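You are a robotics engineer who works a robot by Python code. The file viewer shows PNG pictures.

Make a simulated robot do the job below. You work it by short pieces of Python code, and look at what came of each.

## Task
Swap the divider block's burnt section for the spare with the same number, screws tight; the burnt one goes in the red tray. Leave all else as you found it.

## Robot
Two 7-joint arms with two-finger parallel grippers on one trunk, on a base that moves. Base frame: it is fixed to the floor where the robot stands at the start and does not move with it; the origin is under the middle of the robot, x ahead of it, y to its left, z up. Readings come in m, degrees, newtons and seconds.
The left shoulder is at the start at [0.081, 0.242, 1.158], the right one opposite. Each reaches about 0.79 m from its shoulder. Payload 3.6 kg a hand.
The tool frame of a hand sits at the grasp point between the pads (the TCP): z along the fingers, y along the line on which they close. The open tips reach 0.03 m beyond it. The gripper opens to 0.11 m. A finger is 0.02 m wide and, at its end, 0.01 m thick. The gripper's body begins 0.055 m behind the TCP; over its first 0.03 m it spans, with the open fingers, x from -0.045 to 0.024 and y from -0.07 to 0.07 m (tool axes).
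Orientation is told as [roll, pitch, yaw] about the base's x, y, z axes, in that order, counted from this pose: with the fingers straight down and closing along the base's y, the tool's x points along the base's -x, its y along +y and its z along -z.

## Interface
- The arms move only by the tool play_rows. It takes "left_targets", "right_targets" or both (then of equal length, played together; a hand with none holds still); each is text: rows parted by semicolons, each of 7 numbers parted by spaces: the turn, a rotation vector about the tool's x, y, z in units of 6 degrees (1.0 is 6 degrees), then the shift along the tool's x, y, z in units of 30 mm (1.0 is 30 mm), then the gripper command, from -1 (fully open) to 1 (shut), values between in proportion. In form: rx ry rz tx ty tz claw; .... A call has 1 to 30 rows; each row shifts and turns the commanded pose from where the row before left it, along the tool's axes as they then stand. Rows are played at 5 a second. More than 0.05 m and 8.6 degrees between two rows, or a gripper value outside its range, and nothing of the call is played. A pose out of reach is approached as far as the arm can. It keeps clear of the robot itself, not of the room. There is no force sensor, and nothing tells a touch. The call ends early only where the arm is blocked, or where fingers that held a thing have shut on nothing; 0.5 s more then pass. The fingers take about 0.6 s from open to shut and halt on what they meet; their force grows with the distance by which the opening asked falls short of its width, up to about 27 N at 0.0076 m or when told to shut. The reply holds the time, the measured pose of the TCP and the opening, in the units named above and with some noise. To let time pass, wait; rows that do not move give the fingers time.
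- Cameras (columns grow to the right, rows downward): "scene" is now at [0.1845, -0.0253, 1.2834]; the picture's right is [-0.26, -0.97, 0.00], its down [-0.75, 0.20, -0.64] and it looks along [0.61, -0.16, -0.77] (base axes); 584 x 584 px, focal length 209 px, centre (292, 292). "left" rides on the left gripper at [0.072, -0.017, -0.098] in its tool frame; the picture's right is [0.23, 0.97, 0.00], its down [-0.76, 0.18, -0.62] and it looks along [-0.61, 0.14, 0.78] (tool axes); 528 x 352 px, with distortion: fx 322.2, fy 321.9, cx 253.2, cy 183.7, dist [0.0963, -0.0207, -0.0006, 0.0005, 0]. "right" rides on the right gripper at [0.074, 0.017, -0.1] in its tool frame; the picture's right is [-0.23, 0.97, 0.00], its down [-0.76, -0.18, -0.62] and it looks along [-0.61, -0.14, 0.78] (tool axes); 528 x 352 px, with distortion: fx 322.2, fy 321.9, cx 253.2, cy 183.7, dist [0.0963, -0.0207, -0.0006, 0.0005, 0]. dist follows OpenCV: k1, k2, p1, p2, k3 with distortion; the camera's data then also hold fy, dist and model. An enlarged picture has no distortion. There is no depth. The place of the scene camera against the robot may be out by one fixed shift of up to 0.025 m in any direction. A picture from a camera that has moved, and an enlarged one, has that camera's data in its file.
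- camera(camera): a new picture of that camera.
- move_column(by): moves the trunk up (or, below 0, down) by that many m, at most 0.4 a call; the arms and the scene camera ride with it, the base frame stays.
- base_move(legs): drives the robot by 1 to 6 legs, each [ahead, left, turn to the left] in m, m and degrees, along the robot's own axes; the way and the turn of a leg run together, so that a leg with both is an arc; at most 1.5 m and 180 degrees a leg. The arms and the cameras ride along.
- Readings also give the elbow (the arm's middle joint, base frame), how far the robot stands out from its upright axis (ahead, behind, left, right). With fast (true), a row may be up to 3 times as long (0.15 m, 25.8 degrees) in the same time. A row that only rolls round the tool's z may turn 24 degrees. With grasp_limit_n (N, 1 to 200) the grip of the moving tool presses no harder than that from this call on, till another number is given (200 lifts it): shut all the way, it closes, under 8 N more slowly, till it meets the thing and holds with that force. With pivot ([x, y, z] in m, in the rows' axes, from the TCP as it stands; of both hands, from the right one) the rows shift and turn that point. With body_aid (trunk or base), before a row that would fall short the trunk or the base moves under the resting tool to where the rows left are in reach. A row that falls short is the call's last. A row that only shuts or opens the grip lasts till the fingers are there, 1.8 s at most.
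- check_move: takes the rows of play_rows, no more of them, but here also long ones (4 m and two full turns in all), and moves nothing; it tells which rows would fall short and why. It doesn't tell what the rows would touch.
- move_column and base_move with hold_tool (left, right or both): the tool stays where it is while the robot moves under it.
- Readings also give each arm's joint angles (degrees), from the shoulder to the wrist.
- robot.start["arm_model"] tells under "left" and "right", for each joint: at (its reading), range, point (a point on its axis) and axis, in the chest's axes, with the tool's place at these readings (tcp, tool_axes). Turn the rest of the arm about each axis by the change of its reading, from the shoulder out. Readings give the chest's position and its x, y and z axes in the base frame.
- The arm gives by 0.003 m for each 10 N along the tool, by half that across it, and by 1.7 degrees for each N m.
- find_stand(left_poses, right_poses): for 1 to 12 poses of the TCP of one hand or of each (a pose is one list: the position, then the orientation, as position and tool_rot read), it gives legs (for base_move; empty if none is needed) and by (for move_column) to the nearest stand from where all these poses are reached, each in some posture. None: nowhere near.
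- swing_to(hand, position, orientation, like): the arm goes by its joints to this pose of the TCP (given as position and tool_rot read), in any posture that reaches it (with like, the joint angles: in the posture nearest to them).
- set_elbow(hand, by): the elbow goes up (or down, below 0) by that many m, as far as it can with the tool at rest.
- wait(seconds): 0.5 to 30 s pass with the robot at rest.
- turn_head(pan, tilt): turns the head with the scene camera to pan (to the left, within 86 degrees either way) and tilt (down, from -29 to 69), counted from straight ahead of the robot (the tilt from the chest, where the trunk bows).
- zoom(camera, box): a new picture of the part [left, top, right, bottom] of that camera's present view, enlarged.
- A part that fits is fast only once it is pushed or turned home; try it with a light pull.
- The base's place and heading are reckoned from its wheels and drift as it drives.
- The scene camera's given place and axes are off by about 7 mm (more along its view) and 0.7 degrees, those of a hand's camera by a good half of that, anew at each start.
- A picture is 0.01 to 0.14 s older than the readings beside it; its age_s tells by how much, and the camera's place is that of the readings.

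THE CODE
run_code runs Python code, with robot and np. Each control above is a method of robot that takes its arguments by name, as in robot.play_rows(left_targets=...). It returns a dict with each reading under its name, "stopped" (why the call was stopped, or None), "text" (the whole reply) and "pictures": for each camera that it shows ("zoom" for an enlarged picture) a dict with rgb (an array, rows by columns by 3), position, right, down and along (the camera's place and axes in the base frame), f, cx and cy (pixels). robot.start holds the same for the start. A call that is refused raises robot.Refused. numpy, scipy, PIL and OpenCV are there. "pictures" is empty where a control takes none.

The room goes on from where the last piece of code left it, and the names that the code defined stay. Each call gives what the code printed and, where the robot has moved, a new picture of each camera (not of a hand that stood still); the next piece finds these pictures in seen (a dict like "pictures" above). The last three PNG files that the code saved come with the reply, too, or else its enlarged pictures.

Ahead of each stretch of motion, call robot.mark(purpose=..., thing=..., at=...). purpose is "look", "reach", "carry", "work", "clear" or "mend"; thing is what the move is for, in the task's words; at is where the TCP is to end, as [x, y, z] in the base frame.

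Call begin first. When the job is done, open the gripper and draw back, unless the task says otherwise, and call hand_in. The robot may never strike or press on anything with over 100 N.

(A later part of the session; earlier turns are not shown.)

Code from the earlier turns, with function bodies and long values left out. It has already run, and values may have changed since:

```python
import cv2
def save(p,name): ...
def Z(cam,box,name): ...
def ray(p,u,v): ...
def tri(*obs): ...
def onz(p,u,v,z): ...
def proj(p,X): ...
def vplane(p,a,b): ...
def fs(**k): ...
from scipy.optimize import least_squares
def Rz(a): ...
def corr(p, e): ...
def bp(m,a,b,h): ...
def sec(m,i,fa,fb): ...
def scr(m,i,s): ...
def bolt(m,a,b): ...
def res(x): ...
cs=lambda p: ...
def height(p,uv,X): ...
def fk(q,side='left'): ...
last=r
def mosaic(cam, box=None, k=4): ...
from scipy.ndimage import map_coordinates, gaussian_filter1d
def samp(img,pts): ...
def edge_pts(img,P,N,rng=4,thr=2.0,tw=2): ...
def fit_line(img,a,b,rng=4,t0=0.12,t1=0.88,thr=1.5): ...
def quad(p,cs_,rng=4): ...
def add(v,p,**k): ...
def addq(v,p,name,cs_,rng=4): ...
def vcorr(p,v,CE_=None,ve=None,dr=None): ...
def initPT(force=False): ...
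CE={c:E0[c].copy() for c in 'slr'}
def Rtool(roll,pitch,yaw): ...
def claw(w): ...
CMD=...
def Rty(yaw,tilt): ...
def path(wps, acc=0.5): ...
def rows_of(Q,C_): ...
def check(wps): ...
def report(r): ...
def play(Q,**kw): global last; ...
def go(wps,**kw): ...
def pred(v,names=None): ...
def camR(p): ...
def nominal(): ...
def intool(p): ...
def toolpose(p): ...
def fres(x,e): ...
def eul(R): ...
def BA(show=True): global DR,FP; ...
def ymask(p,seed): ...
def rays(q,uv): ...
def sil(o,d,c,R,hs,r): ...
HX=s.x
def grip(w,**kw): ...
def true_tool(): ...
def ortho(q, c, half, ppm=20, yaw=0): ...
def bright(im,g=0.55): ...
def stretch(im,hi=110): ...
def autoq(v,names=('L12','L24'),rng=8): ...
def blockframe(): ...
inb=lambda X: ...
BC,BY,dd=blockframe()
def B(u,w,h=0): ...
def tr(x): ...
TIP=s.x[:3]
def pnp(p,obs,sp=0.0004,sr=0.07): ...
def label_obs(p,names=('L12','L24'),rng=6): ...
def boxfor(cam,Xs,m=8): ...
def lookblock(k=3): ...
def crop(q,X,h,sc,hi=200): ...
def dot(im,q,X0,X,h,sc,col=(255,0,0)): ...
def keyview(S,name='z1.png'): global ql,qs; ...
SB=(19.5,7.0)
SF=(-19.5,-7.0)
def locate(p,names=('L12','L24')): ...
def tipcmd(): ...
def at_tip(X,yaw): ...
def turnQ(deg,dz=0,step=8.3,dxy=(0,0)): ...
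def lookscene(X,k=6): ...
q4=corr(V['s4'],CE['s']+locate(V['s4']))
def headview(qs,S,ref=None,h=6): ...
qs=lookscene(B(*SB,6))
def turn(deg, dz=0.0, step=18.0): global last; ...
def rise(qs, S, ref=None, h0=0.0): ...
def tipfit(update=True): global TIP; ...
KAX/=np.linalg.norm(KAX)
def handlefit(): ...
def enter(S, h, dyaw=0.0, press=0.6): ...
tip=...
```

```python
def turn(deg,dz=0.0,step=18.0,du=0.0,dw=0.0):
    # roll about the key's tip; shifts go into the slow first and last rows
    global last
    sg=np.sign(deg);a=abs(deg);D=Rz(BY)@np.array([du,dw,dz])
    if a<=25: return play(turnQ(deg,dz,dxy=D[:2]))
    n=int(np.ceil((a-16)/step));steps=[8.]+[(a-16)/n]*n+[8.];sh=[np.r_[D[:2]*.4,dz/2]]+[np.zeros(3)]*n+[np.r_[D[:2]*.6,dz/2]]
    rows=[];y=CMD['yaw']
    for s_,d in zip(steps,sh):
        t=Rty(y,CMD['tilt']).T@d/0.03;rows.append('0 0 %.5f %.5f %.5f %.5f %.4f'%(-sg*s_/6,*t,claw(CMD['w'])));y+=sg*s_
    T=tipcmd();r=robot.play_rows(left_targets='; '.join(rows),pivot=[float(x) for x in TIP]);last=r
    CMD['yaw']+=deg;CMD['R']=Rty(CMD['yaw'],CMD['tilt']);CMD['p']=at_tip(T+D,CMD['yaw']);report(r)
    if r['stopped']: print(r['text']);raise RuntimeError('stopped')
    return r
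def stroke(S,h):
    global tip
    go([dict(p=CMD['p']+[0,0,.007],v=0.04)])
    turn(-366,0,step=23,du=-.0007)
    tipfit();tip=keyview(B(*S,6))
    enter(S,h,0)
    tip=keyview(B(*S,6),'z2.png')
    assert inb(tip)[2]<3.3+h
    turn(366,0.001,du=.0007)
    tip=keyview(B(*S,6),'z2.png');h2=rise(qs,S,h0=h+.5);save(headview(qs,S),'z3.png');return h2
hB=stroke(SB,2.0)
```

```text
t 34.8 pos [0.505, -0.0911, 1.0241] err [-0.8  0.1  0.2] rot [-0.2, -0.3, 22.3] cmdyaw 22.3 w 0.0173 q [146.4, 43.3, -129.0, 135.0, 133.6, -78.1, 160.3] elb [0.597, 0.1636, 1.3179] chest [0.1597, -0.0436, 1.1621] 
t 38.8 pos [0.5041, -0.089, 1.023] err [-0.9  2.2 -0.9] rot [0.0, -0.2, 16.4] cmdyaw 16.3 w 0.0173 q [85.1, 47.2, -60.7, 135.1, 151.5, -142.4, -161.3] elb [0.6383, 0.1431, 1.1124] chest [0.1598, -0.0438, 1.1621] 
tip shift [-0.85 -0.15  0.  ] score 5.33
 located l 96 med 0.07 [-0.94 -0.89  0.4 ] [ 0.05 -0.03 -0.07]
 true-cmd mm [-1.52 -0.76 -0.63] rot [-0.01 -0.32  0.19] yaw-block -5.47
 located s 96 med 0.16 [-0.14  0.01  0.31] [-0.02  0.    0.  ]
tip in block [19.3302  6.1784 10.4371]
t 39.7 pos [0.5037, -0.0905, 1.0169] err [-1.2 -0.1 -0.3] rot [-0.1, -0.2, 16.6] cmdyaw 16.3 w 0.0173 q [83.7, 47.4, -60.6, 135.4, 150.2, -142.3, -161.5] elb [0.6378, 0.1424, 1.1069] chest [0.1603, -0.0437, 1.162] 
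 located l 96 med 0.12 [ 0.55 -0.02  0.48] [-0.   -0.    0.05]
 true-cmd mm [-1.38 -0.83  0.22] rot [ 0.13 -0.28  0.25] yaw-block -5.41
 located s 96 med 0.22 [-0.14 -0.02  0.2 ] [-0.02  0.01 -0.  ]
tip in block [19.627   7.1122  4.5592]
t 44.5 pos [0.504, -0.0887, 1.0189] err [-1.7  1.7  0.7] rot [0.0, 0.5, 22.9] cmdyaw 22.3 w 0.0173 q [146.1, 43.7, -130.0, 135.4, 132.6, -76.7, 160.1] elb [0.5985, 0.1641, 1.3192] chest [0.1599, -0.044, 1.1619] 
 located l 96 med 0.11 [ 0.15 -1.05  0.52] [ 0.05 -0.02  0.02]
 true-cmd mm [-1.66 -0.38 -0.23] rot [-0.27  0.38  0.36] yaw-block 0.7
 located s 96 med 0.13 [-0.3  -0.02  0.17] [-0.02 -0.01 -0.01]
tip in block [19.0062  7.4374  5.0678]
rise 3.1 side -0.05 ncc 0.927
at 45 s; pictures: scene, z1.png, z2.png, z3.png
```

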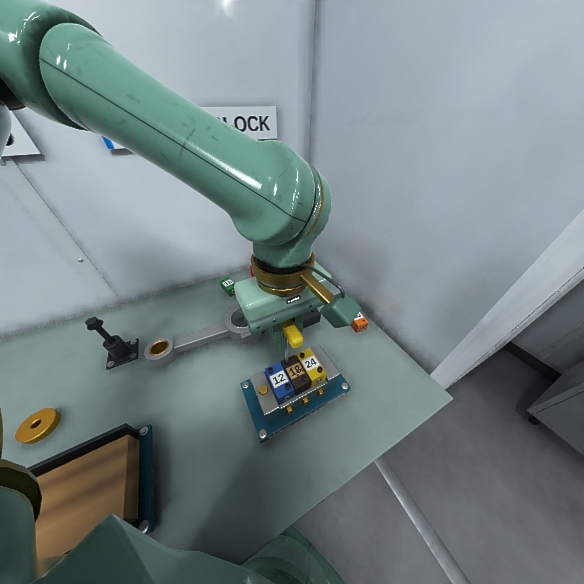

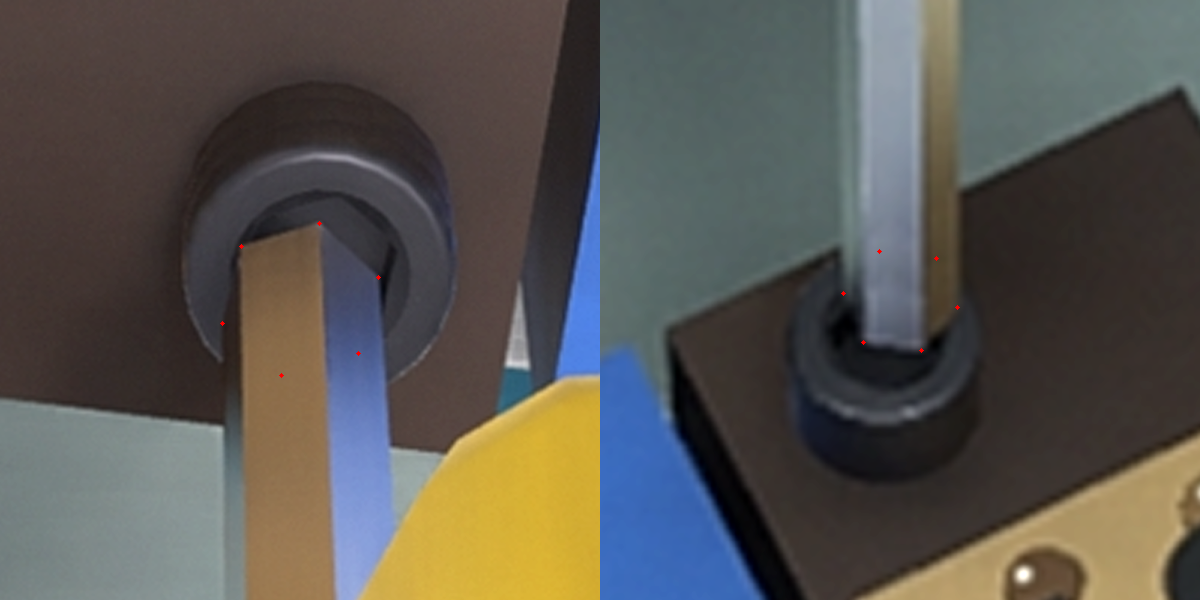

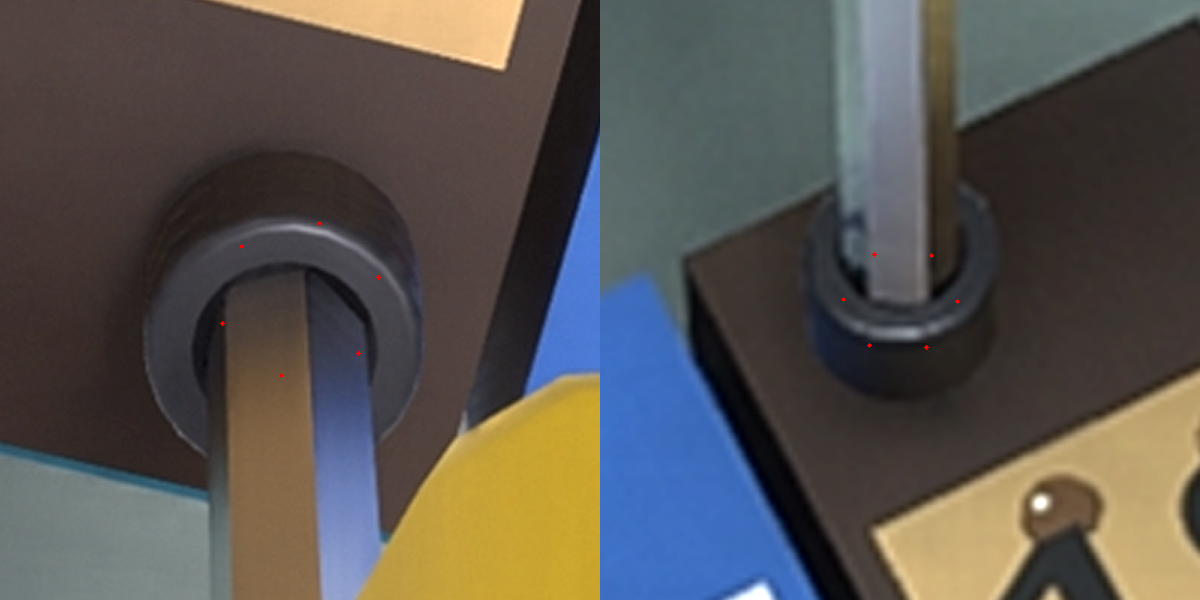

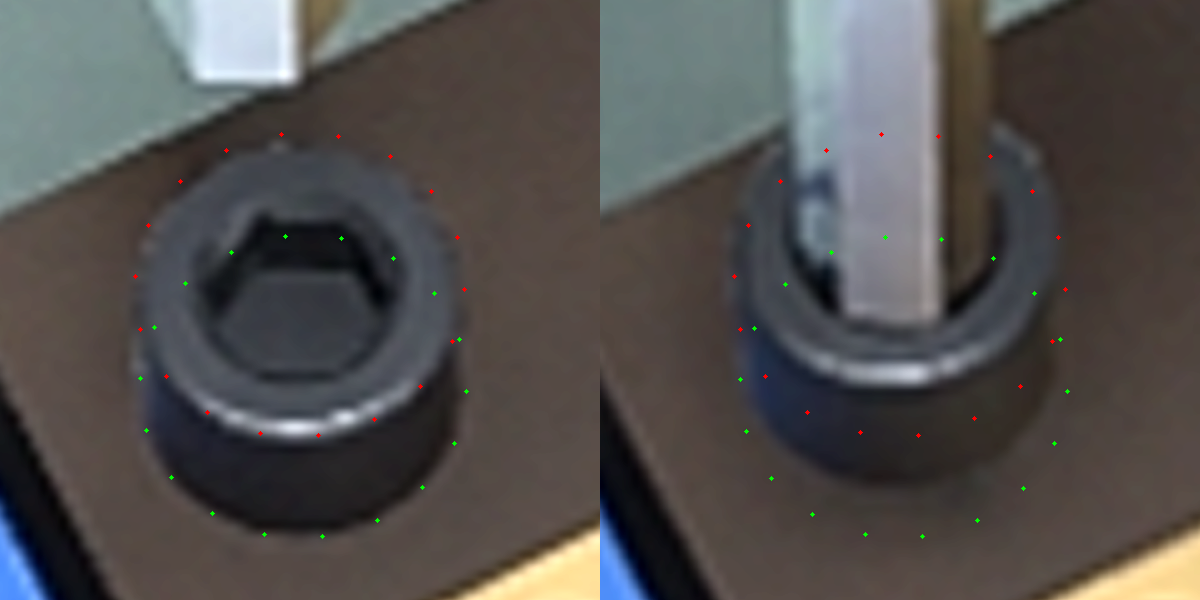

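```python
def turn(deg,dz=0.0,step=18.0,du=0.0,dw=0.0,newtip=None):
    # roll about the key's tip; shifts go into the slow first and last rows
    global last,TIP
    sg=np.sign(deg);a=abs(deg);D=Rz(BY)@np.array([du,dw,dz]);T=tipcmd()
    if a<=25: return play(turnQ(deg,dz,dxy=D[:2]))
    if newtip is not None: TIP=np.r_[newtip,TIP[2]]
    n=int(np.ceil((a-16)/step));steps=[8.]+[(a-16)/n]*n+[8.];sh=[np.r_[D[:2]*.4,dz/2]+T-tipcmd()]+[np.zeros(3)]*n+[np.r_[D[:2]*.6,dz/2]]
    rows=[];y=CMD['yaw']
    for s_,d in zip(steps,sh):
        t=Rty(y,CMD['tilt']).T@d/0.03;rows.append('0 0 %.5f %.5f %.5f %.5f %.4f'%(-sg*s_/6,*t,claw(CMD['w'])));y+=sg*s_
    r=robot.play_rows(left_targets='; '.join(rows),pivot=[float(x) for x in TIP]);last=r
    CMD['yaw']+=deg;CMD['R']=Rty(CMD['yaw'],CMD['tilt']);CMD['p']=at_tip(T+D,CMD['yaw']);report(r)
    if r['stopped']: print(r['text']);raise RuntimeError('stopped')
    return r
def stroke(S,h):
    global tip
    go([dict(p=CMD['p']+[0,0,.007],v=0.04)])
    turn(-366,0,step=23)
    tipfit();tipfit();print('TIP',TIP*1000);tip=keyview(B(*S,6))
    enter(S,h,0,press=0.3)
    tip=keyview(B(*S,6),'z2.png')
    assert inb(tip)[2]<3.4+h
    turn(366,0.001,newtip=[min(TIP[0]+.002,-.0008),TIP[1]])
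    tip=keyview(B(*S,6),'z2.png');h2=rise(qs,S,h0=h+.5);save(headview(qs,S),'z3.png');return h2
hB=stroke(SB,3.0)
```

```text
t 45.4 pos [0.5065, -0.0889, 1.026] err [0.8 1.5 0.8] rot [-0.2, 0.0, 22.5] cmdyaw 22.3 w 0.0173 q [147.3, 43.5, -129.6, 135.2, 134.1, -77.7, 159.9] elb [0.5948, 0.1649, 1.3241] chest [0.1602, -0.0437, 1.162] 
t 49.4 pos [0.5064, -0.0891, 1.0255] err [0.9 1.  0.3] rot [-0.1, 0.0, 16.4] cmdyaw 16.3 w 0.0173 q [83.8, 47.2, -59.2, 135.1, 152.6, -144.0, -160.5] elb [0.6388, 0.1473, 1.1114] chest [0.1606, -0.044, 1.1616] 
tip shift [-0.6  -0.35  0.  ] score 5.39
tip shift [0. 0. 0.] score 5.33
TIP [-3.7193  0.3935 92.7959]
 located l 96 med 0.07 [-0.77 -0.66  0.27] [ 0.04 -0.03 -0.06]
 true-cmd mm [-0.77 -0.31 -0.37] rot [-0.11 -0.09  0.12] yaw-block -5.54
 located s 96 med 0.16 [-0.16 -0.02  0.36] [-0.02  0.    0.01]
tip in block [21.2205  6.7049 11.9475]
t 50.5 pos [0.5037, -0.0894, 1.0186] err [-0.1  1.1  0.4] rot [0.0, -0.2, 16.6] cmdyaw 16.3 w 0.0173 q [82.7, 46.9, -59.6, 135.5, 151.1, -143.9, -160.1] elb [0.6392, 0.1406, 1.1028] chest [0.1607, -0.0439, 1.1616] 
 located l 96 med 0.09 [-0.64 -0.53 -0.42] [ 0.04 -0.06  0.04]
 true-cmd mm [-0.92 -0.53 -0.26] rot [ 0.01 -0.25  0.26] yaw-block -5.4
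 located s 96 med 0.16 [-0.09  0.03  0.3 ] [-0.02  0.01 -0.01]
tip in block [19.5868  6.9446  5.1296]
t 55.3 pos [0.5047, -0.0901, 1.0199] err [-1.1  0.   0.7] rot [-0.1, 0.0, 22.7] cmdyaw 22.3 w 0.0173 q [145.4, 43.8, -128.8, 135.4, 132.7, -78.0, 161.1] elb [0.5975, 0.1625, 1.3177] chest [0.1611, -0.0436, 1.16] 
 located l 96 med 0.16 [-1.15 -0.27 -0.54] [ 0.01 -0.22  0.34]
 true-cmd mm [-1.99 -0.85 -0.33] rot [-0.04 -0.08 -0.17] yaw-block 0.17
 located s 96 med 0.21 [-0.14 -0.02  0.13] [-0.02  0.01 -0.01]
tip in block [18.1909  7.0548  6.0365]
rise 4.06 side 0.0 ncc 0.929
at 55 s; pictures: scene, z1.png, z2.png, z3.png
```

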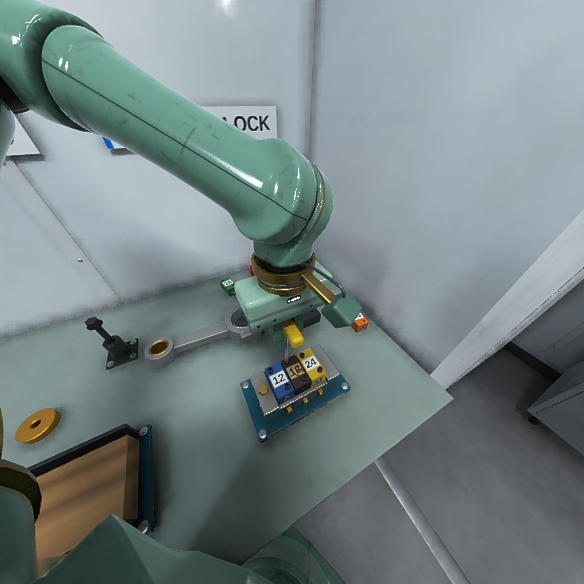

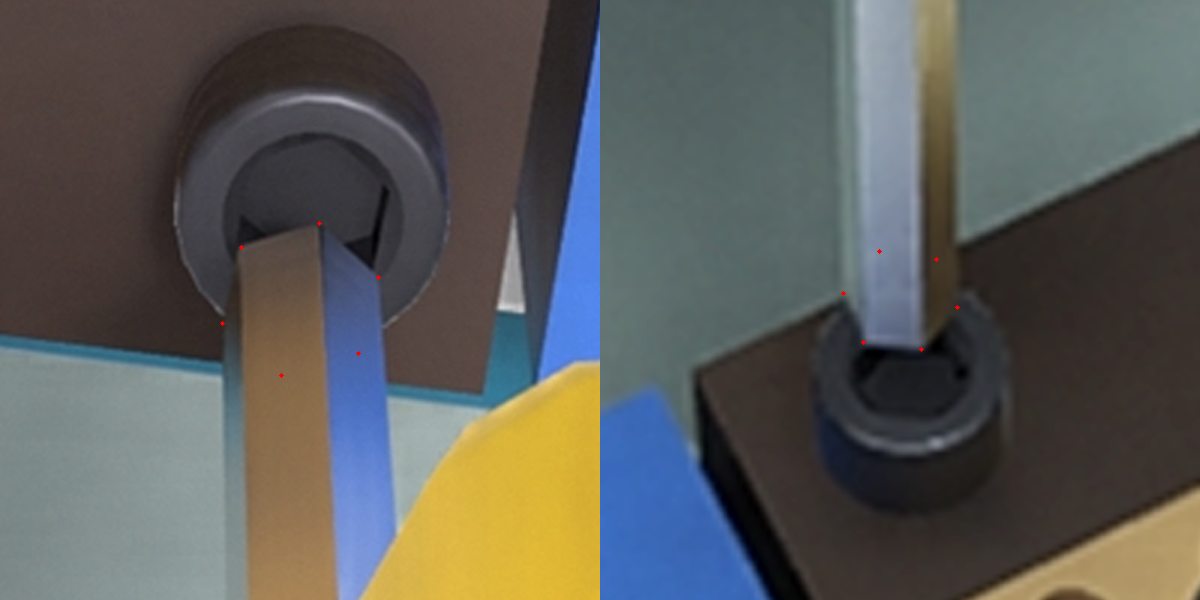

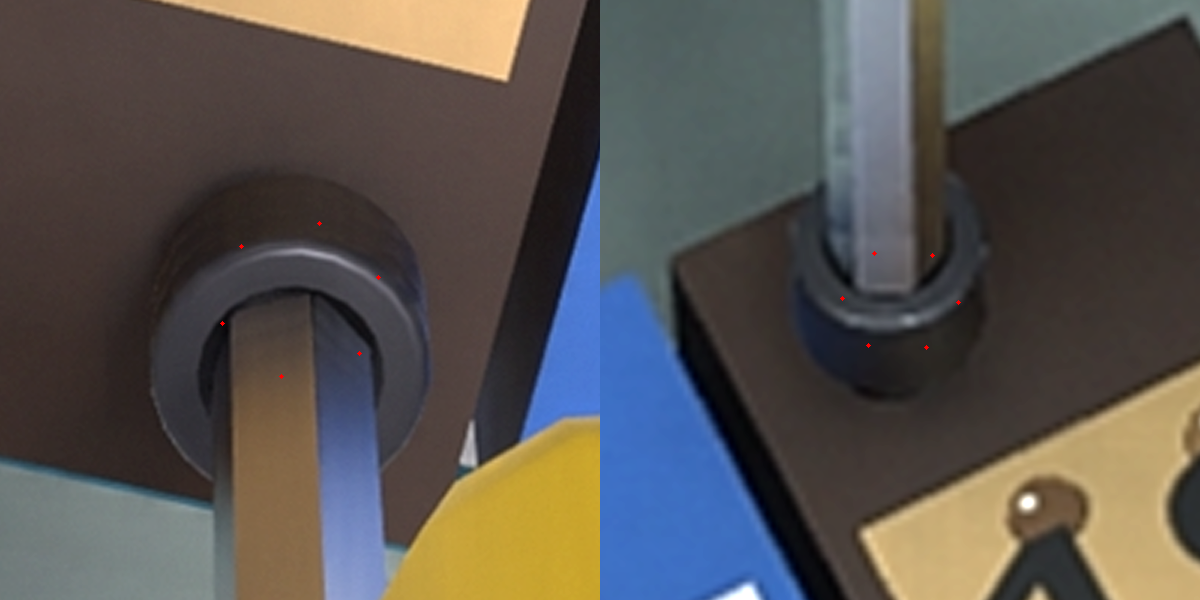

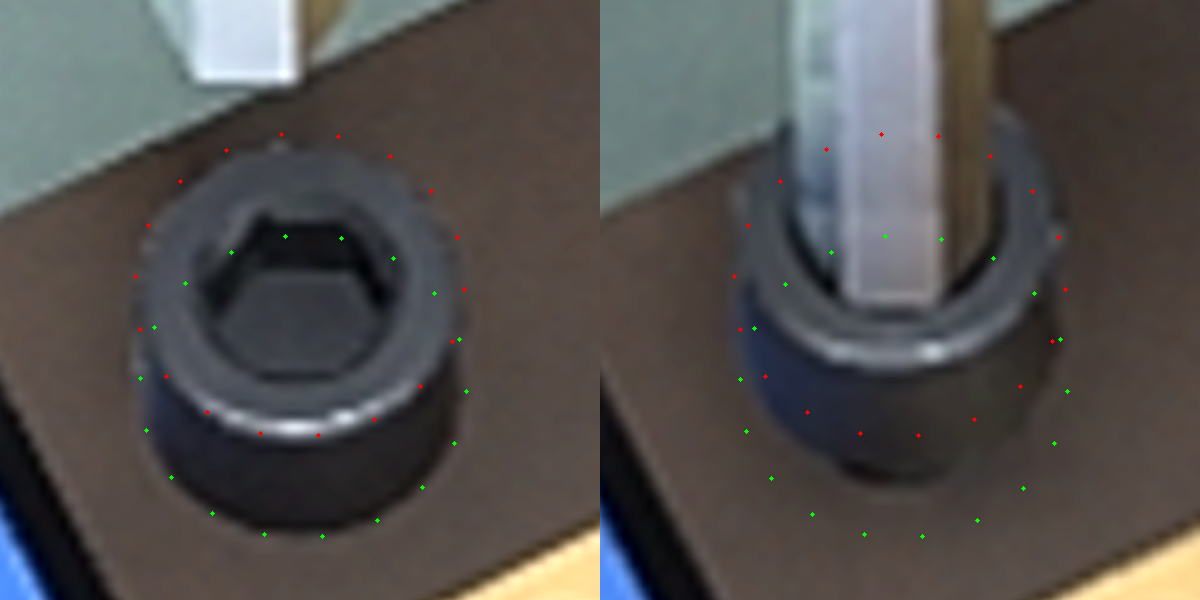

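```python
def stroke(S,h,hm=None,back=366):
    global tip
    go([dict(p=CMD['p']+[0,0,.007],v=0.04)])
    turn(-back,0,step=23)
    tipfit();tipfit();print('TIP',TIP*1000);tip=keyview(B(*S,6));rise(qs,S,h0=h)
    enter(S,h,0,press=0.3)
    tip=keyview(B(*S,6),'z2.png')
    assert inb(tip)[2]<3.4+h
    nt=[min(TIP[0]+.002,-.0008),TIP[1]]
    if hm is not None:
        turn(126,0.0003,newtip=nt);tip=keyview(B(*S,6),'z2.png');h2=rise(qs,S,h0=h+.5);save(headview(qs,S),'z3.png')
        if abs(h2-hm-.34)>0.14: return h2
        turn(240,0.0007)
    else: turn(366,0.001,newtip=nt)
    tip=keyview(B(*S,6),'z2.png');h2=rise(qs,S,h0=h+.5);save(headview(qs,S),'z3.png');return h2
hB=stroke(SB,4.0,4.08)
```

```text
t 56.0 pos [0.5053, -0.0899, 1.027] err [-0.5  0.2  0.8] rot [-0.1, -0.1, 22.5] cmdyaw 22.3 w 0.0173 q [146.5, 43.9, -128.4, 134.9, 134.5, -79.0, 160.5] elb [0.5959, 0.167, 1.3197] chest [0.1611, -0.0436, 1.1601] 
t 60.2 pos [0.5055, -0.0897, 1.0265] err [-0.2  0.2  0.3] rot [0.1, -0.2, 16.7] cmdyaw 16.3 w 0.0173 q [84.7, 47.2, -59.7, 134.8, 153.0, -143.9, -160.1] elb [0.6408, 0.1444, 1.113] chest [0.1611, -0.0441, 1.1613] 
tip shift [-1.5  0.   0. ] score 5.93
tip shift [0. 0. 0.] score 5.73
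TIP [-3.2193  0.3935 92.7959]
 located l 96 med 0.1 [-0.22 -0.24  0.23] [ 0.01 -0.02 -0.01]
 true-cmd mm [-1.03 -0.56 -0.16] rot [ 0.12 -0.2   0.32] yaw-block -5.34
 located s 96 med 0.24 [-0.28 -0.07  0.21] [-0.02 -0.   -0.  ]
tip in block [20.9727  7.0129 13.2229]
rise 4.08 side -0.15 ncc 0.916
t 61.1 pos [0.5044, -0.0902, 1.0175] err [ 0.   0.3 -1.5] rot [0.1, -0.2, 16.7] cmdyaw 16.3 w 0.0173 q [83.3, 47.0, -59.8, 135.2, 151.5, -143.8, -160.2] elb [0.6436, 0.1451, 1.1062] chest [0.1611, -0.0438, 1.1614] 
 located l 96 med 0.24 [-0.91 -1.3   0.03] [ 0.13 -0.04 -0.04]
 true-cmd mm [-0.57 -0.43  0.51] rot [ 0.13 -0.17  0.43] yaw-block -5.24
 located s 96 med 0.13 [-0.05  0.05  0.35] [-0.02  0.01 -0.  ]
tip in block [19.927   6.9878  6.6725]
t 63.6 pos [0.5086, -0.0901, 1.0196] err [ 0.  -0.4  0.3] rot [0.1, 0.5, 142.3] cmdyaw 142.3 w 0.0173 q [106.3, 52.7, -85.2, 135.4, 137.6, -115.3, -56.0] elb [0.6394, 0.1688, 1.1819] chest [0.1613, -0.044, 1.1613] 
 located l 55 med 0.13 [ 0.23 -1.2  -0.52] [0.07 0.01 0.01]
 true-cmd mm [-0.04  0.05  0.62] rot [-0.51 -0.32 -0.04] yaw-block 120.3
 located s 96 med 0.3 [-0.15 -0.03  0.25] [-0.02  0.01 -0.01]
tip in block [20.4369  6.1564  7.0561]
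rise 3.9 side -0.25 ncc 0.952
at 64 s; pictures: scene, left, z1.png, z2.png, z3.png
```

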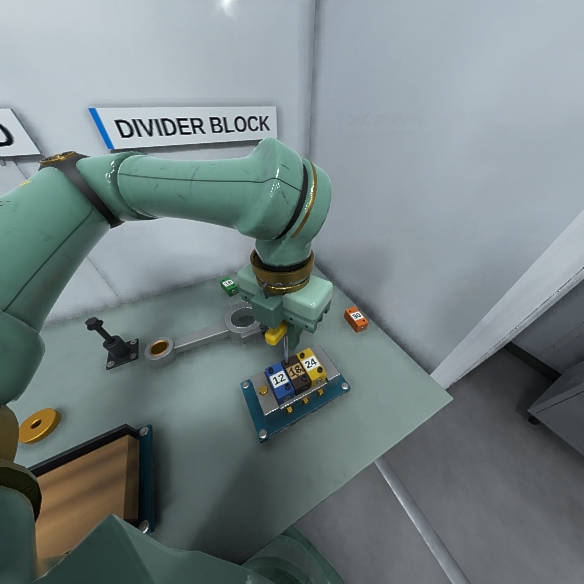

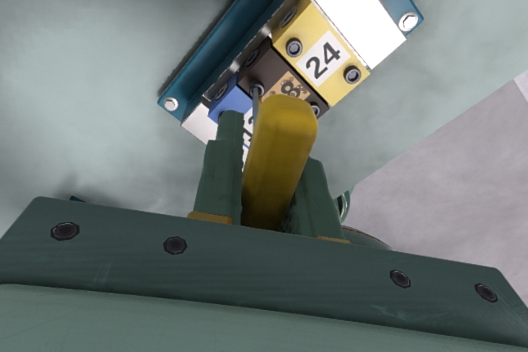

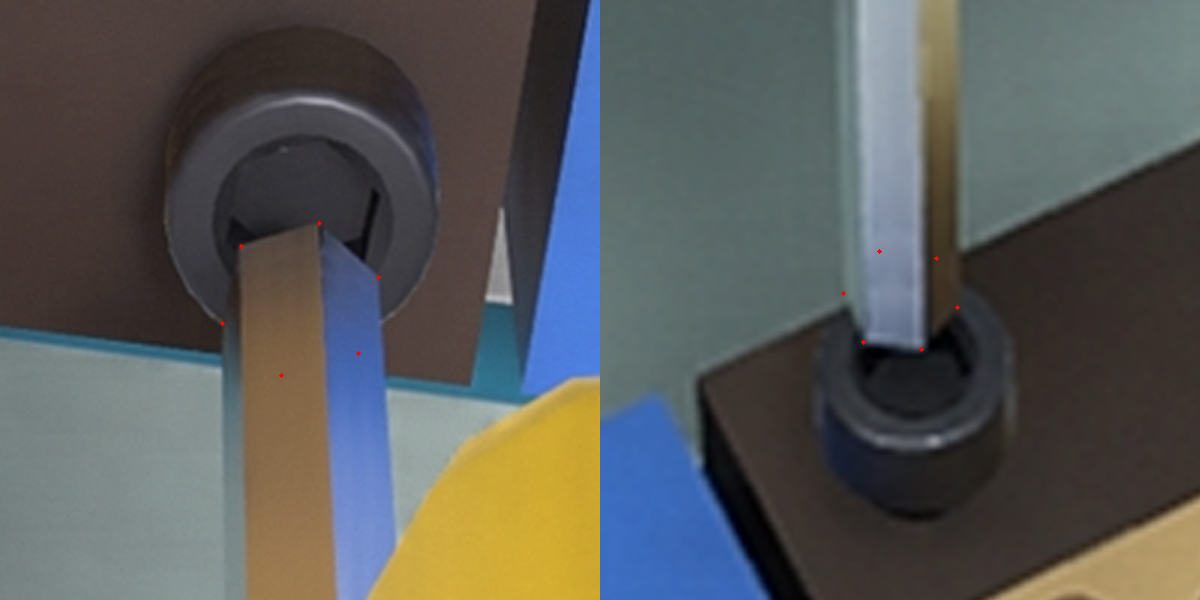

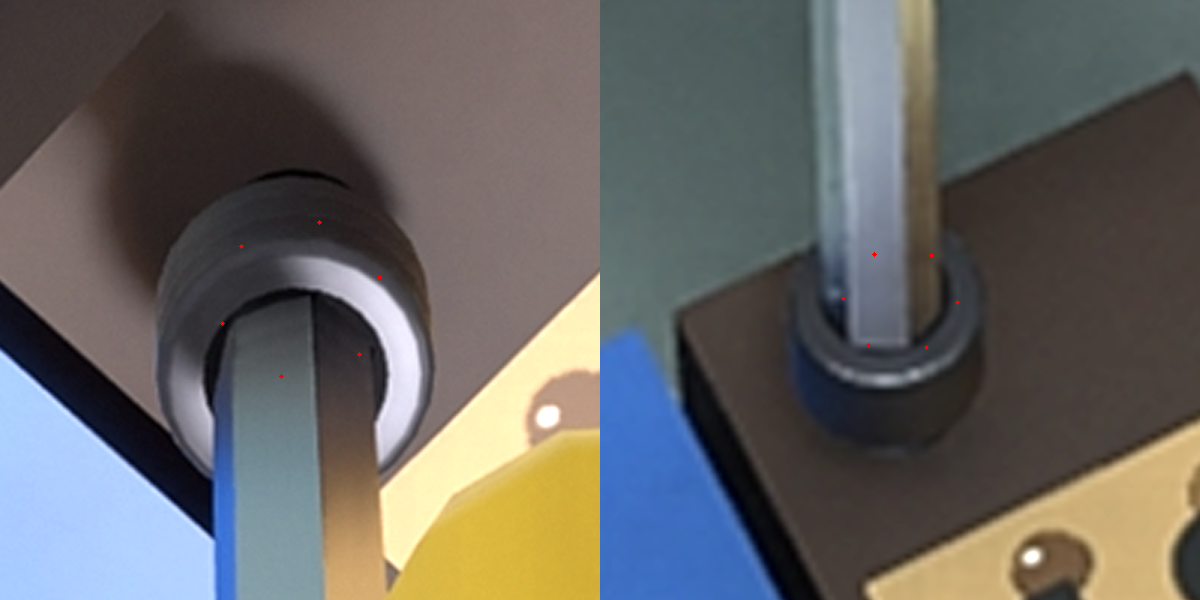

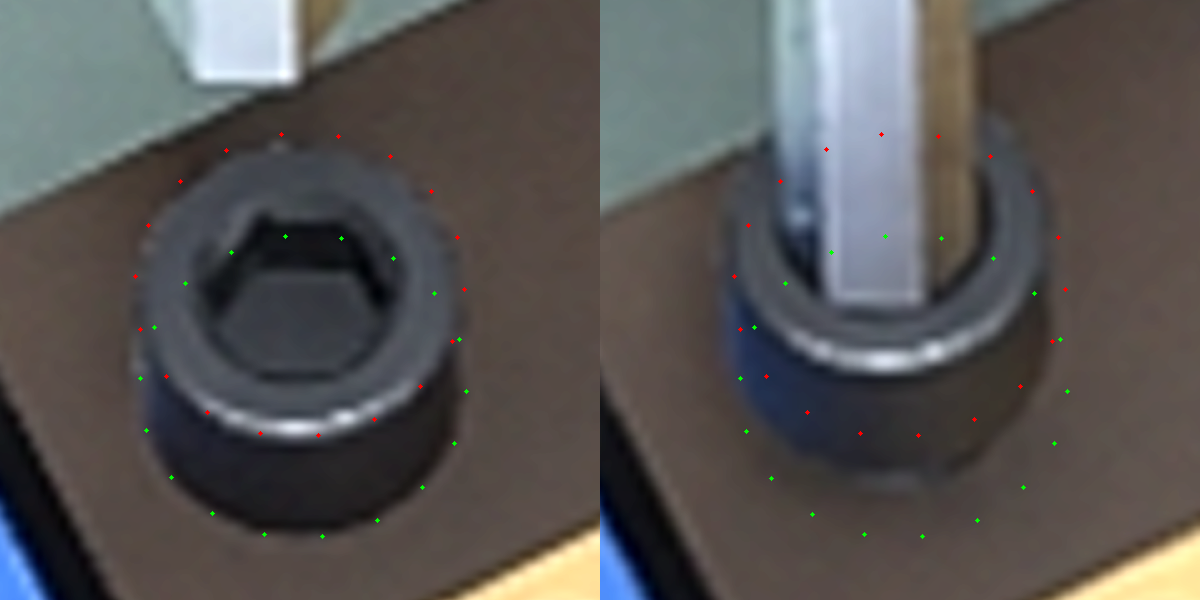

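```python
TIP[0]=-0.0026
robot.mark(purpose="work",thing="front screw of the burnt section",at=[0.475,-0.117,1.015])
BIAS=np.array([-.0008,-.0004,0.0])
wp=[dict(p=CMD['p']+[0,0,.008],v=0.04,r=0.002),dict(p=at_tip(B(-12,-4,14.5)-BIAS,-315),yaw=-315,r=0.004),dict(p=at_tip(B(*SF,9.0)-BIAS,-338),yaw=-338)]
check(wp)
go(wp)
tipfit();tipfit();print('TIP',TIP*1000);tip=keyview(B(*SF,6));rise(qs,SF);rise(qs,SB,h0=4)
print(robot.check_move(left_targets="0 0 0 0 0 0.22 1; "+"; ".join(["0 0 -2.2 0 0 0 1"]*28))['text'])
```

```text
16 rows: every row is in reach
t 67.2 pos [0.4742, -0.1192, 1.0218] err [-0.1 -1.1 -0.1] rot [0.0, -0.1, 22.1] cmdyaw 22.0 w 0.0173 q [88.4, 39.4, -65.4, 133.9, 149.1, -139.5, -150.5] elb [0.6409, 0.0988, 1.1211] chest [0.1612, -0.044, 1.1611] 
tip shift [-0.2   0.15  0.  ] score 4.67
tip shift [0. 0. 0.] score 4.74
TIP [-2.8     0.5435 92.7959]
 located l 50 med 0.15 [-0.33 -0.22  0.75] [ 0.01  0.04 -0.17]
 true-cmd mm [-1.06 -0.9  -0.02] rot [ 0.03 -0.14  0.21] yaw-block 0.25
 located s 65 med 0.18 [-0.14  0.31  1.1 ] [-0.01 -0.01 -0.  ]
tip in block [-19.5005  -7.24     8.9867]
rise -0.08 side -0.1 ncc 0.982
rise 4.48 side -0.4 ncc 0.783
every row is in reach
at 67 s; pictures: scene, left, z1.png
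```

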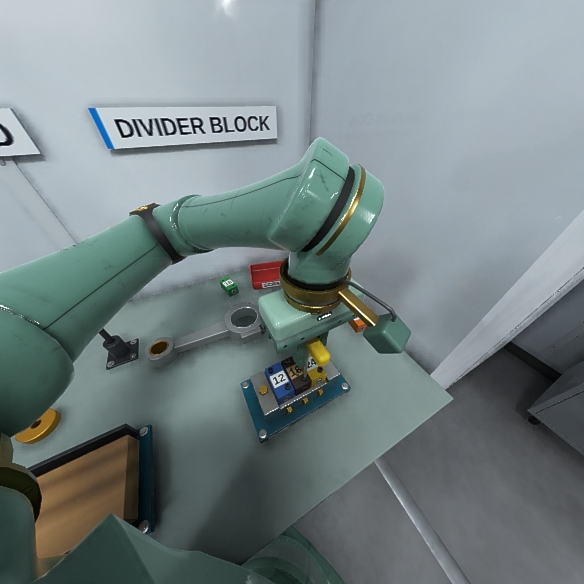

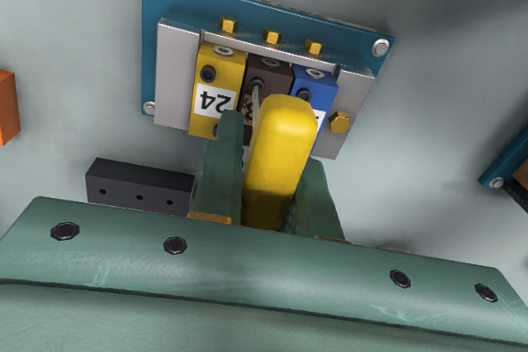

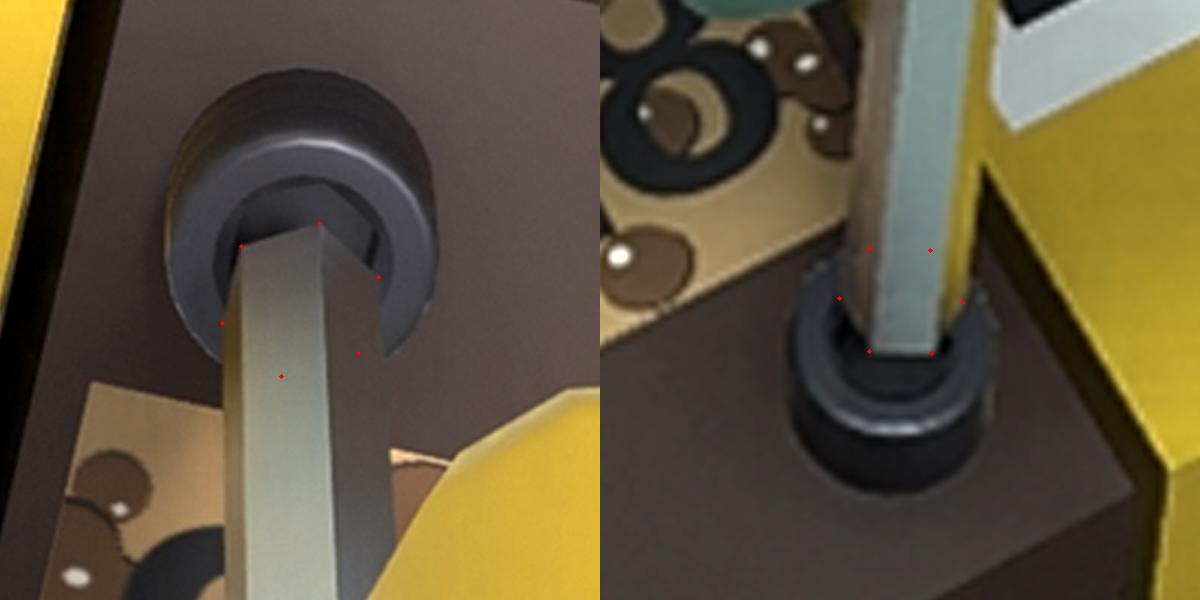

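```python
def stroke(S,h,back=366,fwd=369):
    global tip
    go([dict(p=CMD['p']+[0,0,.007],v=0.04)])
    turn(-back,0,step=23)
    tipfit();tipfit();print('TIP',TIP*1000);tip=keyview(B(*S,6))
    enter(S,h,0,press=0.4)
    tip=keyview(B(*S,6),'z2.png')
    assert inb(tip)[2]<3.6+h
    turn(fwd,0.001,newtip=[min(TIP[0]+.0016,-.0008),TIP[1]])
    tip=keyview(B(*S,6),'z2.png');h2=rise(qs,S,h0=h+.5);save(headview(qs,S),'z3.png');return h2
enter(SF,0,0,press=0.7)
tip=keyview(B(*SF,6))
assert inb(tip)[2]<3.4
turn(360,0.001,newtip=[TIP[0]+.0012,TIP[1]])
tip=keyview(B(*SF,6));hF=rise(qs,SF,h0=1)
assert hF>0.7
hF=stroke(SF,1.0)
```

```text
t 68.1 pos [0.4731, -0.1173, 1.0154] err [-1.1  0.6  0.9] rot [0.0, -0.3, 22.3] cmdyaw 22.0 w 0.0173 q [87.1, 39.4, -65.6, 134.3, 147.6, -139.5, -150.4] elb [0.6399, 0.1025, 1.1089] chest [0.1613, -0.0439, 1.1611] 
 located l 50 med 0.11 [-0.55  0.7  -0.81] [-0.03 -0.01 -0.03]
 true-cmd mm [-1.32 -1.09  0.53] rot [ 0.1  -0.35  0.25] yaw-block 0.29
 located s 59 med 0.21 [-0.07  0.3   0.98] [-0.02 -0.   -0.  ]
tip in block [-19.4573  -7.1007   2.1645]
t 73.2 pos [0.4744, -0.1168, 1.0152] err [-0.9  0.6 -0.3] rot [-0.3, -0.4, 22.2] cmdyaw 22.0 w 0.0173 q [151.1, 29.7, -133.9, 134.5, 134.1, -63.4, 158.4] elb [0.567, 0.109, 1.3619] chest [0.1611, -0.044, 1.161] 
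 located l 48 med 0.24 [-1.16 -1.5   0.21] [ 0.09 -0.08  0.2 ]
 true-cmd mm [-2.05 -0.87  0.32] rot [-0.19 -0.32  0.06] yaw-block 0.1
 located s 61 med 0.17 [-0.07  0.18  0.52] [-0.02  0.    0.  ]
tip in block [-20.2678  -7.053    2.9435]
rise 0.88 side -0.05 ncc 0.946
t 74.2 pos [0.4746, -0.1169, 1.0231] err [-0.7  0.5  0.6] rot [-0.1, -0.1, 22.1] cmdyaw 22.0 w 0.0173 q [151.9, 30.1, -133.4, 134.2, 136.0, -64.5, 157.6] elb [0.5632, 0.1109, 1.3643] chest [0.1611, -0.044, 1.161] 
t 78.2 pos [0.4755, -0.1174, 1.0227] err [ 0.3 -0.1  0.2] rot [0.0, -0.1, 16.3] cmdyaw 16.0 w 0.0173 q [88.4, 39.6, -65.0, 134.0, 149.7, -139.9, -156.1] elb [0.6434, 0.1016, 1.1169] chest [0.1604, -0.044, 1.1599] 
tip shift [-0.75 -0.1   0.  ] score 5.08
tip shift [0. 0. 0.] score 4.99
TIP [-2.35    0.4435 92.7959]
 located l 58 med 0.26 [-0.92 -0.59  1.11] [ 0.03  0.07 -0.46]
 true-cmd mm [-1.24 -1.19 -0.03] rot [-0.09 -0.22  0.77] yaw-block -5.19
 located s 62 med 0.21 [0.1  0.39 1.25] [-0.02  0.02 -0.  ]
tip in block [-18.9867  -7.5866   9.5939]
t 79.0 pos [0.4738, -0.1175, 1.0159] err [-0.7 -0.6  0.1] rot [0.1, -0.2, 16.5] cmdyaw 16.0 w 0.0173 q [87.3, 39.5, -65.2, 134.3, 148.4, -139.8, -156.0] elb [0.6434, 0.1031, 1.1127] chest [0.1604, -0.0443, 1.1598] 
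 located l 55 med 0.09 [-0.38  0.45  0.49] [-0.04 -0.02 -0.01]
 true-cmd mm [-1.12 -1.39  0.8 ] rot [ 0.12 -0.19  0.5 ] yaw-block -5.46
 located s 56 med 0.18 [-0.1   0.14  0.5 ] [-0.01 -0.    0.  ]
tip in block [-19.3956  -6.907    3.7292]
t 84.1 pos [0.4752, -0.1166, 1.0165] err [-0.9 -0.  -0.3] rot [-0.2, -0.2, 25.2] cmdyaw 25.0 w 0.0173 q [151.9, 29.2, -134.7, 134.4, 134.8, -62.7, 160.3] elb [0.5617, 0.1067, 1.3703] chest [0.1616, -0.0442, 1.1618] 
 located l 50 med 0.17 [ 0.19 -1.39  1.69] [0.07 0.   0.07]
 true-cmd mm [-1.93 -1.48 -0.23] rot [-0.   -0.24  0.29] yaw-block 3.32
 located s 64 med 0.13 [-0.12  0.26  0.99] [-0.02  0.    0.  ]
tip in block [-20.1677  -6.9239   3.6919]
rise 1.94 side -0.05 ncc 0.969
at 84 s; pictures: scene, left, z1.png, z2.png, z3.png
```

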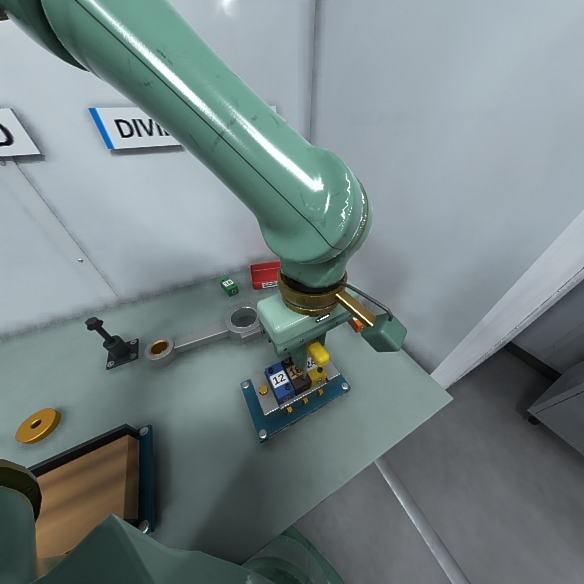

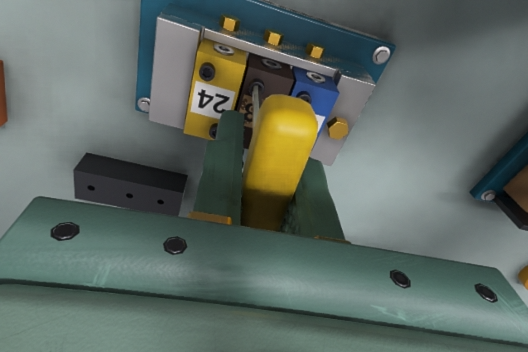

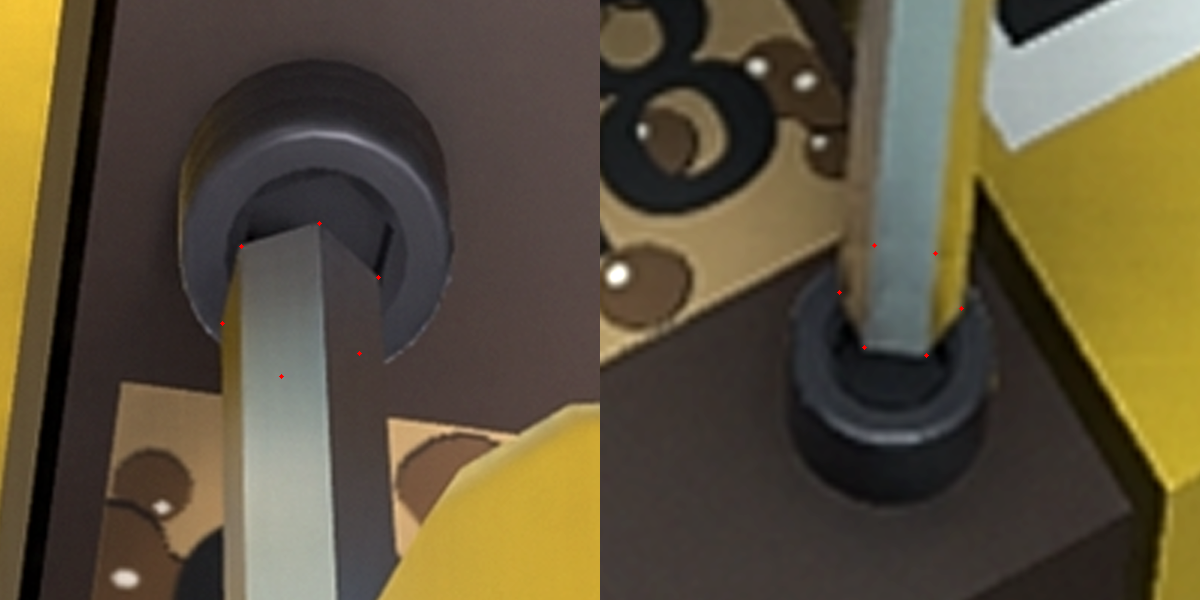

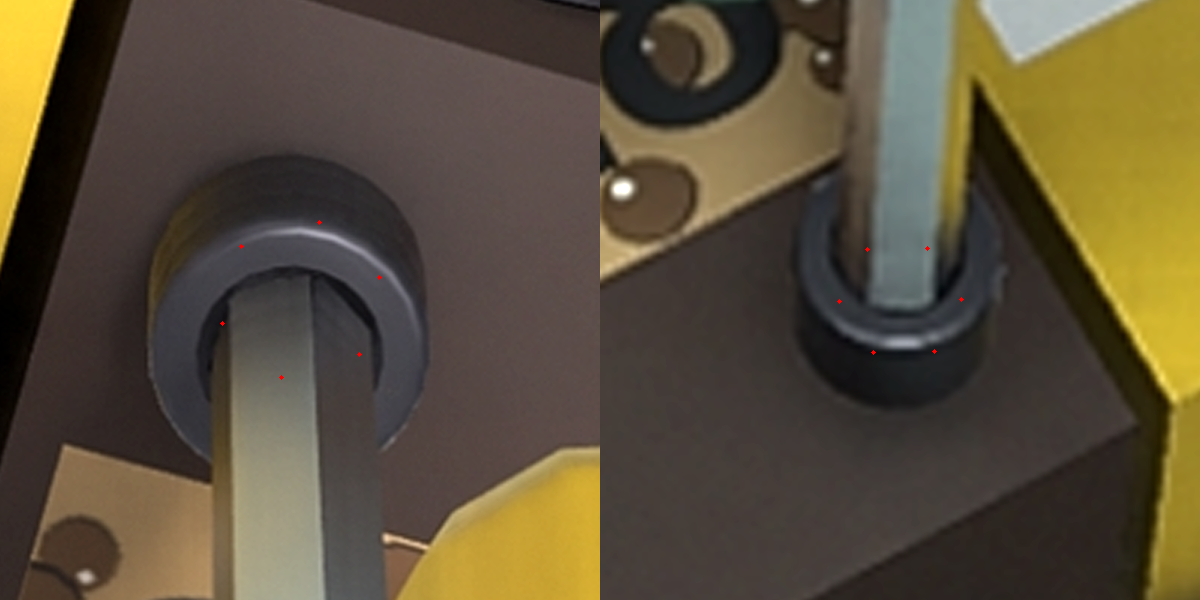

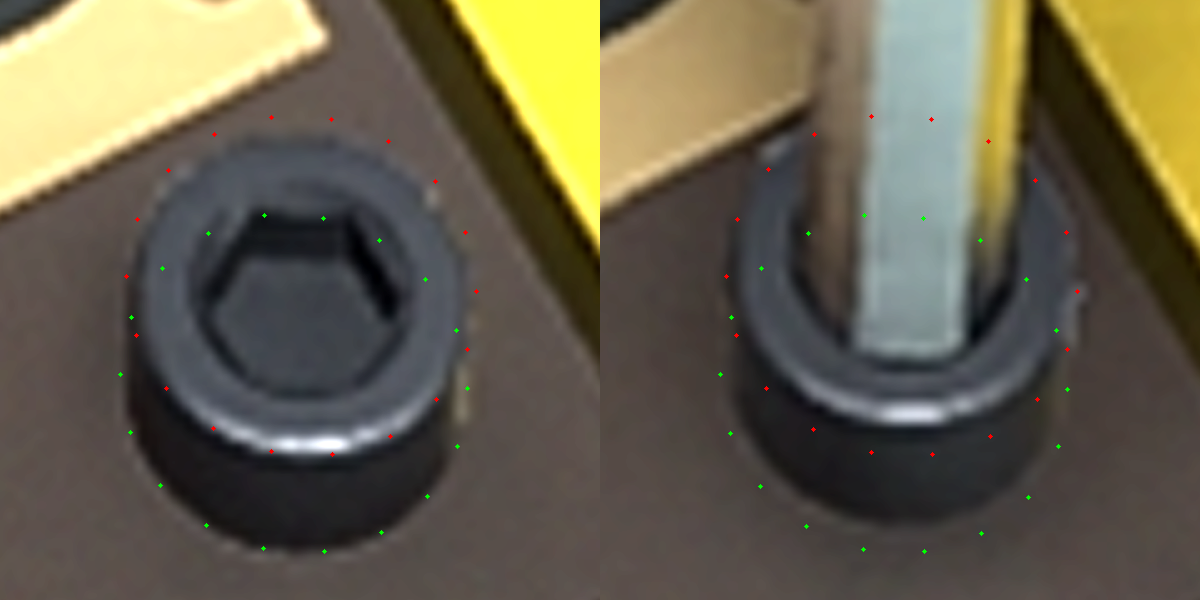

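```python
hF=stroke(SF,2.0)
assert hF>2.6
hF=stroke(SF,3.0)
print(last["left joints allow a turn about the tool's z of"])
```

```text
t 84.8 pos [0.4736, -0.116, 1.0233] err [-2.5  0.6 -0.5] rot [0.0, -0.4, 25.3] cmdyaw 25.0 w 0.0173 q [152.8, 29.5, -134.2, 134.1, 136.7, -63.8, 159.7] elb [0.5609, 0.11, 1.372] chest [0.1616, -0.0442, 1.1618] 
t 88.8 pos [0.4751, -0.1164, 1.0245] err [-0.9  0.1  0.7] rot [-0.1, -0.1, 19.4] cmdyaw 19.0 w 0.0173 q [88.8, 40.0, -65.3, 134.1, 149.4, -139.2, -153.7] elb [0.6412, 0.1019, 1.1198] chest [0.1618, -0.0443, 1.1613] 
tip shift [-0.8 -0.3  0. ] score 4.9
tip shift [0.05 0.   0.  ] score 4.77
TIP [-1.55    0.1435 92.7959]
 located l 57 med 0.11 [-1.27 -0.47  0.55] [ 0.02 -0.08  0.05]
 true-cmd mm [-1.34 -0.6   0.09] rot [-0.16 -0.19  0.37] yaw-block -2.59
 located s 66 med 0.23 [-0.09  0.22  0.83] [-0.01  0.   -0.02]
tip in block [-18.7177  -6.8699  11.0162]
t 89.8 pos [0.4737, -0.1172, 1.0168] err [-1.6 -0.3  0.1] rot [-0.2, -0.2, 19.7] cmdyaw 19.0 w 0.0173 q [87.7, 39.7, -65.6, 134.3, 147.9, -139.2, -153.5] elb [0.6417, 0.1003, 1.1114] chest [0.1617, -0.0442, 1.1613] 
 located l 54 med 0.15 [-0.5  -1.33 -0.18] [ 0.08 -0.03  0.05]
 true-cmd mm [-1.31 -1.02  0.16] rot [-0.02 -0.22  0.56] yaw-block -2.41
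 located s 60 med 0.14 [-0.08  0.27  0.91] [-0.01 -0.01 -0.02]
tip in block [-19.5159  -7.2055   3.967 ]
t 94.7 pos [0.475, -0.1167, 1.0178] err [-1.1  0.1  0.1] rot [0.1, 0.0, 28.6] cmdyaw 28.0 w 0.0173 q [150.9, 30.3, -133.5, 134.1, 135.1, -64.5, 164.3] elb [0.5679, 0.1103, 1.3638] chest [0.1615, -0.0445, 1.1614] 
 located l 47 med 0.16 [-0.32 -0.95  1.23] [ 0.03 -0.05  0.08]
 true-cmd mm [-1.63 -1.67  0.18] rot [0.06 0.05 0.56] yaw-block 6.6
 located s 68 med 0.11 [-0.21 -0.05  0.44] [-0.   -0.   -0.01]
tip in block [-20.4124  -7.3995   4.9807]
rise 2.98 side 0.05 ncc 0.949
t 95.5 pos [0.4755, -0.1161, 1.0266] err [-0.6  0.7  1.9] rot [0.0, -0.1, 28.5] cmdyaw 28.0 w 0.0173 q [151.9, 30.6, -133.0, 134.0, 136.8, -65.6, 163.7] elb [0.5626, 0.1123, 1.3658] chest [0.1617, -0.0444, 1.1614] 
t 99.5 pos [0.476, -0.1163, 1.027] err [-0.1  0.4  2.3] rot [0.0, 0.1, 22.5] cmdyaw 22.0 w 0.0173 q [89.1, 40.1, -65.3, 133.9, 149.3, -138.7, -151.3] elb [0.6397, 0.1022, 1.1199] chest [0.1614, -0.0442, 1.1617] 
tip shift [-0.95  0.15  0.  ] score 5.06
tip shift [0. 0. 0.] score 5.24
TIP [-1.75    0.2935 92.7959]
 located l 55 med 0.15 [-1.3  -0.73  0.04] [ 0.04 -0.08  0.05]
 true-cmd mm [-1.03 -1.28  0.54] rot [-0.13  0.01  0.34] yaw-block 0.37
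 located s 71 med 0.27 [-0.15  0.1   0.74] [-0.01  0.01 -0.02]
tip in block [-18.8191  -7.4291  12.339 ]
t 100.4 pos [0.4741, -0.1167, 1.0181] err [-1.2 -0.1  0.9] rot [-0.3, 0.3, 22.5] cmdyaw 22.0 w 0.0173 q [87.5, 40.2, -65.3, 134.5, 147.5, -138.5, -151.3] elb [0.6399, 0.1026, 1.1174] chest [0.1615, -0.0443, 1.1617] 
 located l 50 med 0.07 [-0.12 -0.23  0.13] [ 0.   -0.    0.06]
 true-cmd mm [-1.06 -0.8   1.43] rot [-0.34 -0.05  0.49] yaw-block 0.53
 located s 62 med 0.09 [-0.13  0.12  0.37] [-0.02 -0.01 -0.01]
tip in block [-19.3761  -6.8877   5.787 ]
t 105.1 pos [0.4749, -0.1169, 1.0197] err [-1.3 -0.6  1.5] rot [-0.3, 0.1, 31.5] cmdyaw 31.0 w 0.0173 q [151.7, 30.2, -134.1, 134.5, 135.0, -63.6, 166.7] elb [0.5659, 0.115, 1.3659] chest [0.1614, -0.0441, 1.1613] 
 located l 46 med 0.26 [-0.32 -0.5   0.09] [ 0.01 -0.05  0.06]
 true-cmd mm [-1.88 -1.23  0.6 ] rot [-0.23 -0.02  0.41] yaw-block 9.45
 located s 73 med 0.33 [-0.14 -0.11  0.12] [-0.01  0.03 -0.04]
tip in block [-20.2735  -6.8063   5.9629]
rise 4.06 side -0.35 ncc 0.956
[360.0, -20.0]
at 105 s; pictures: scene, left, z1.png, z2.png, z3.png
```

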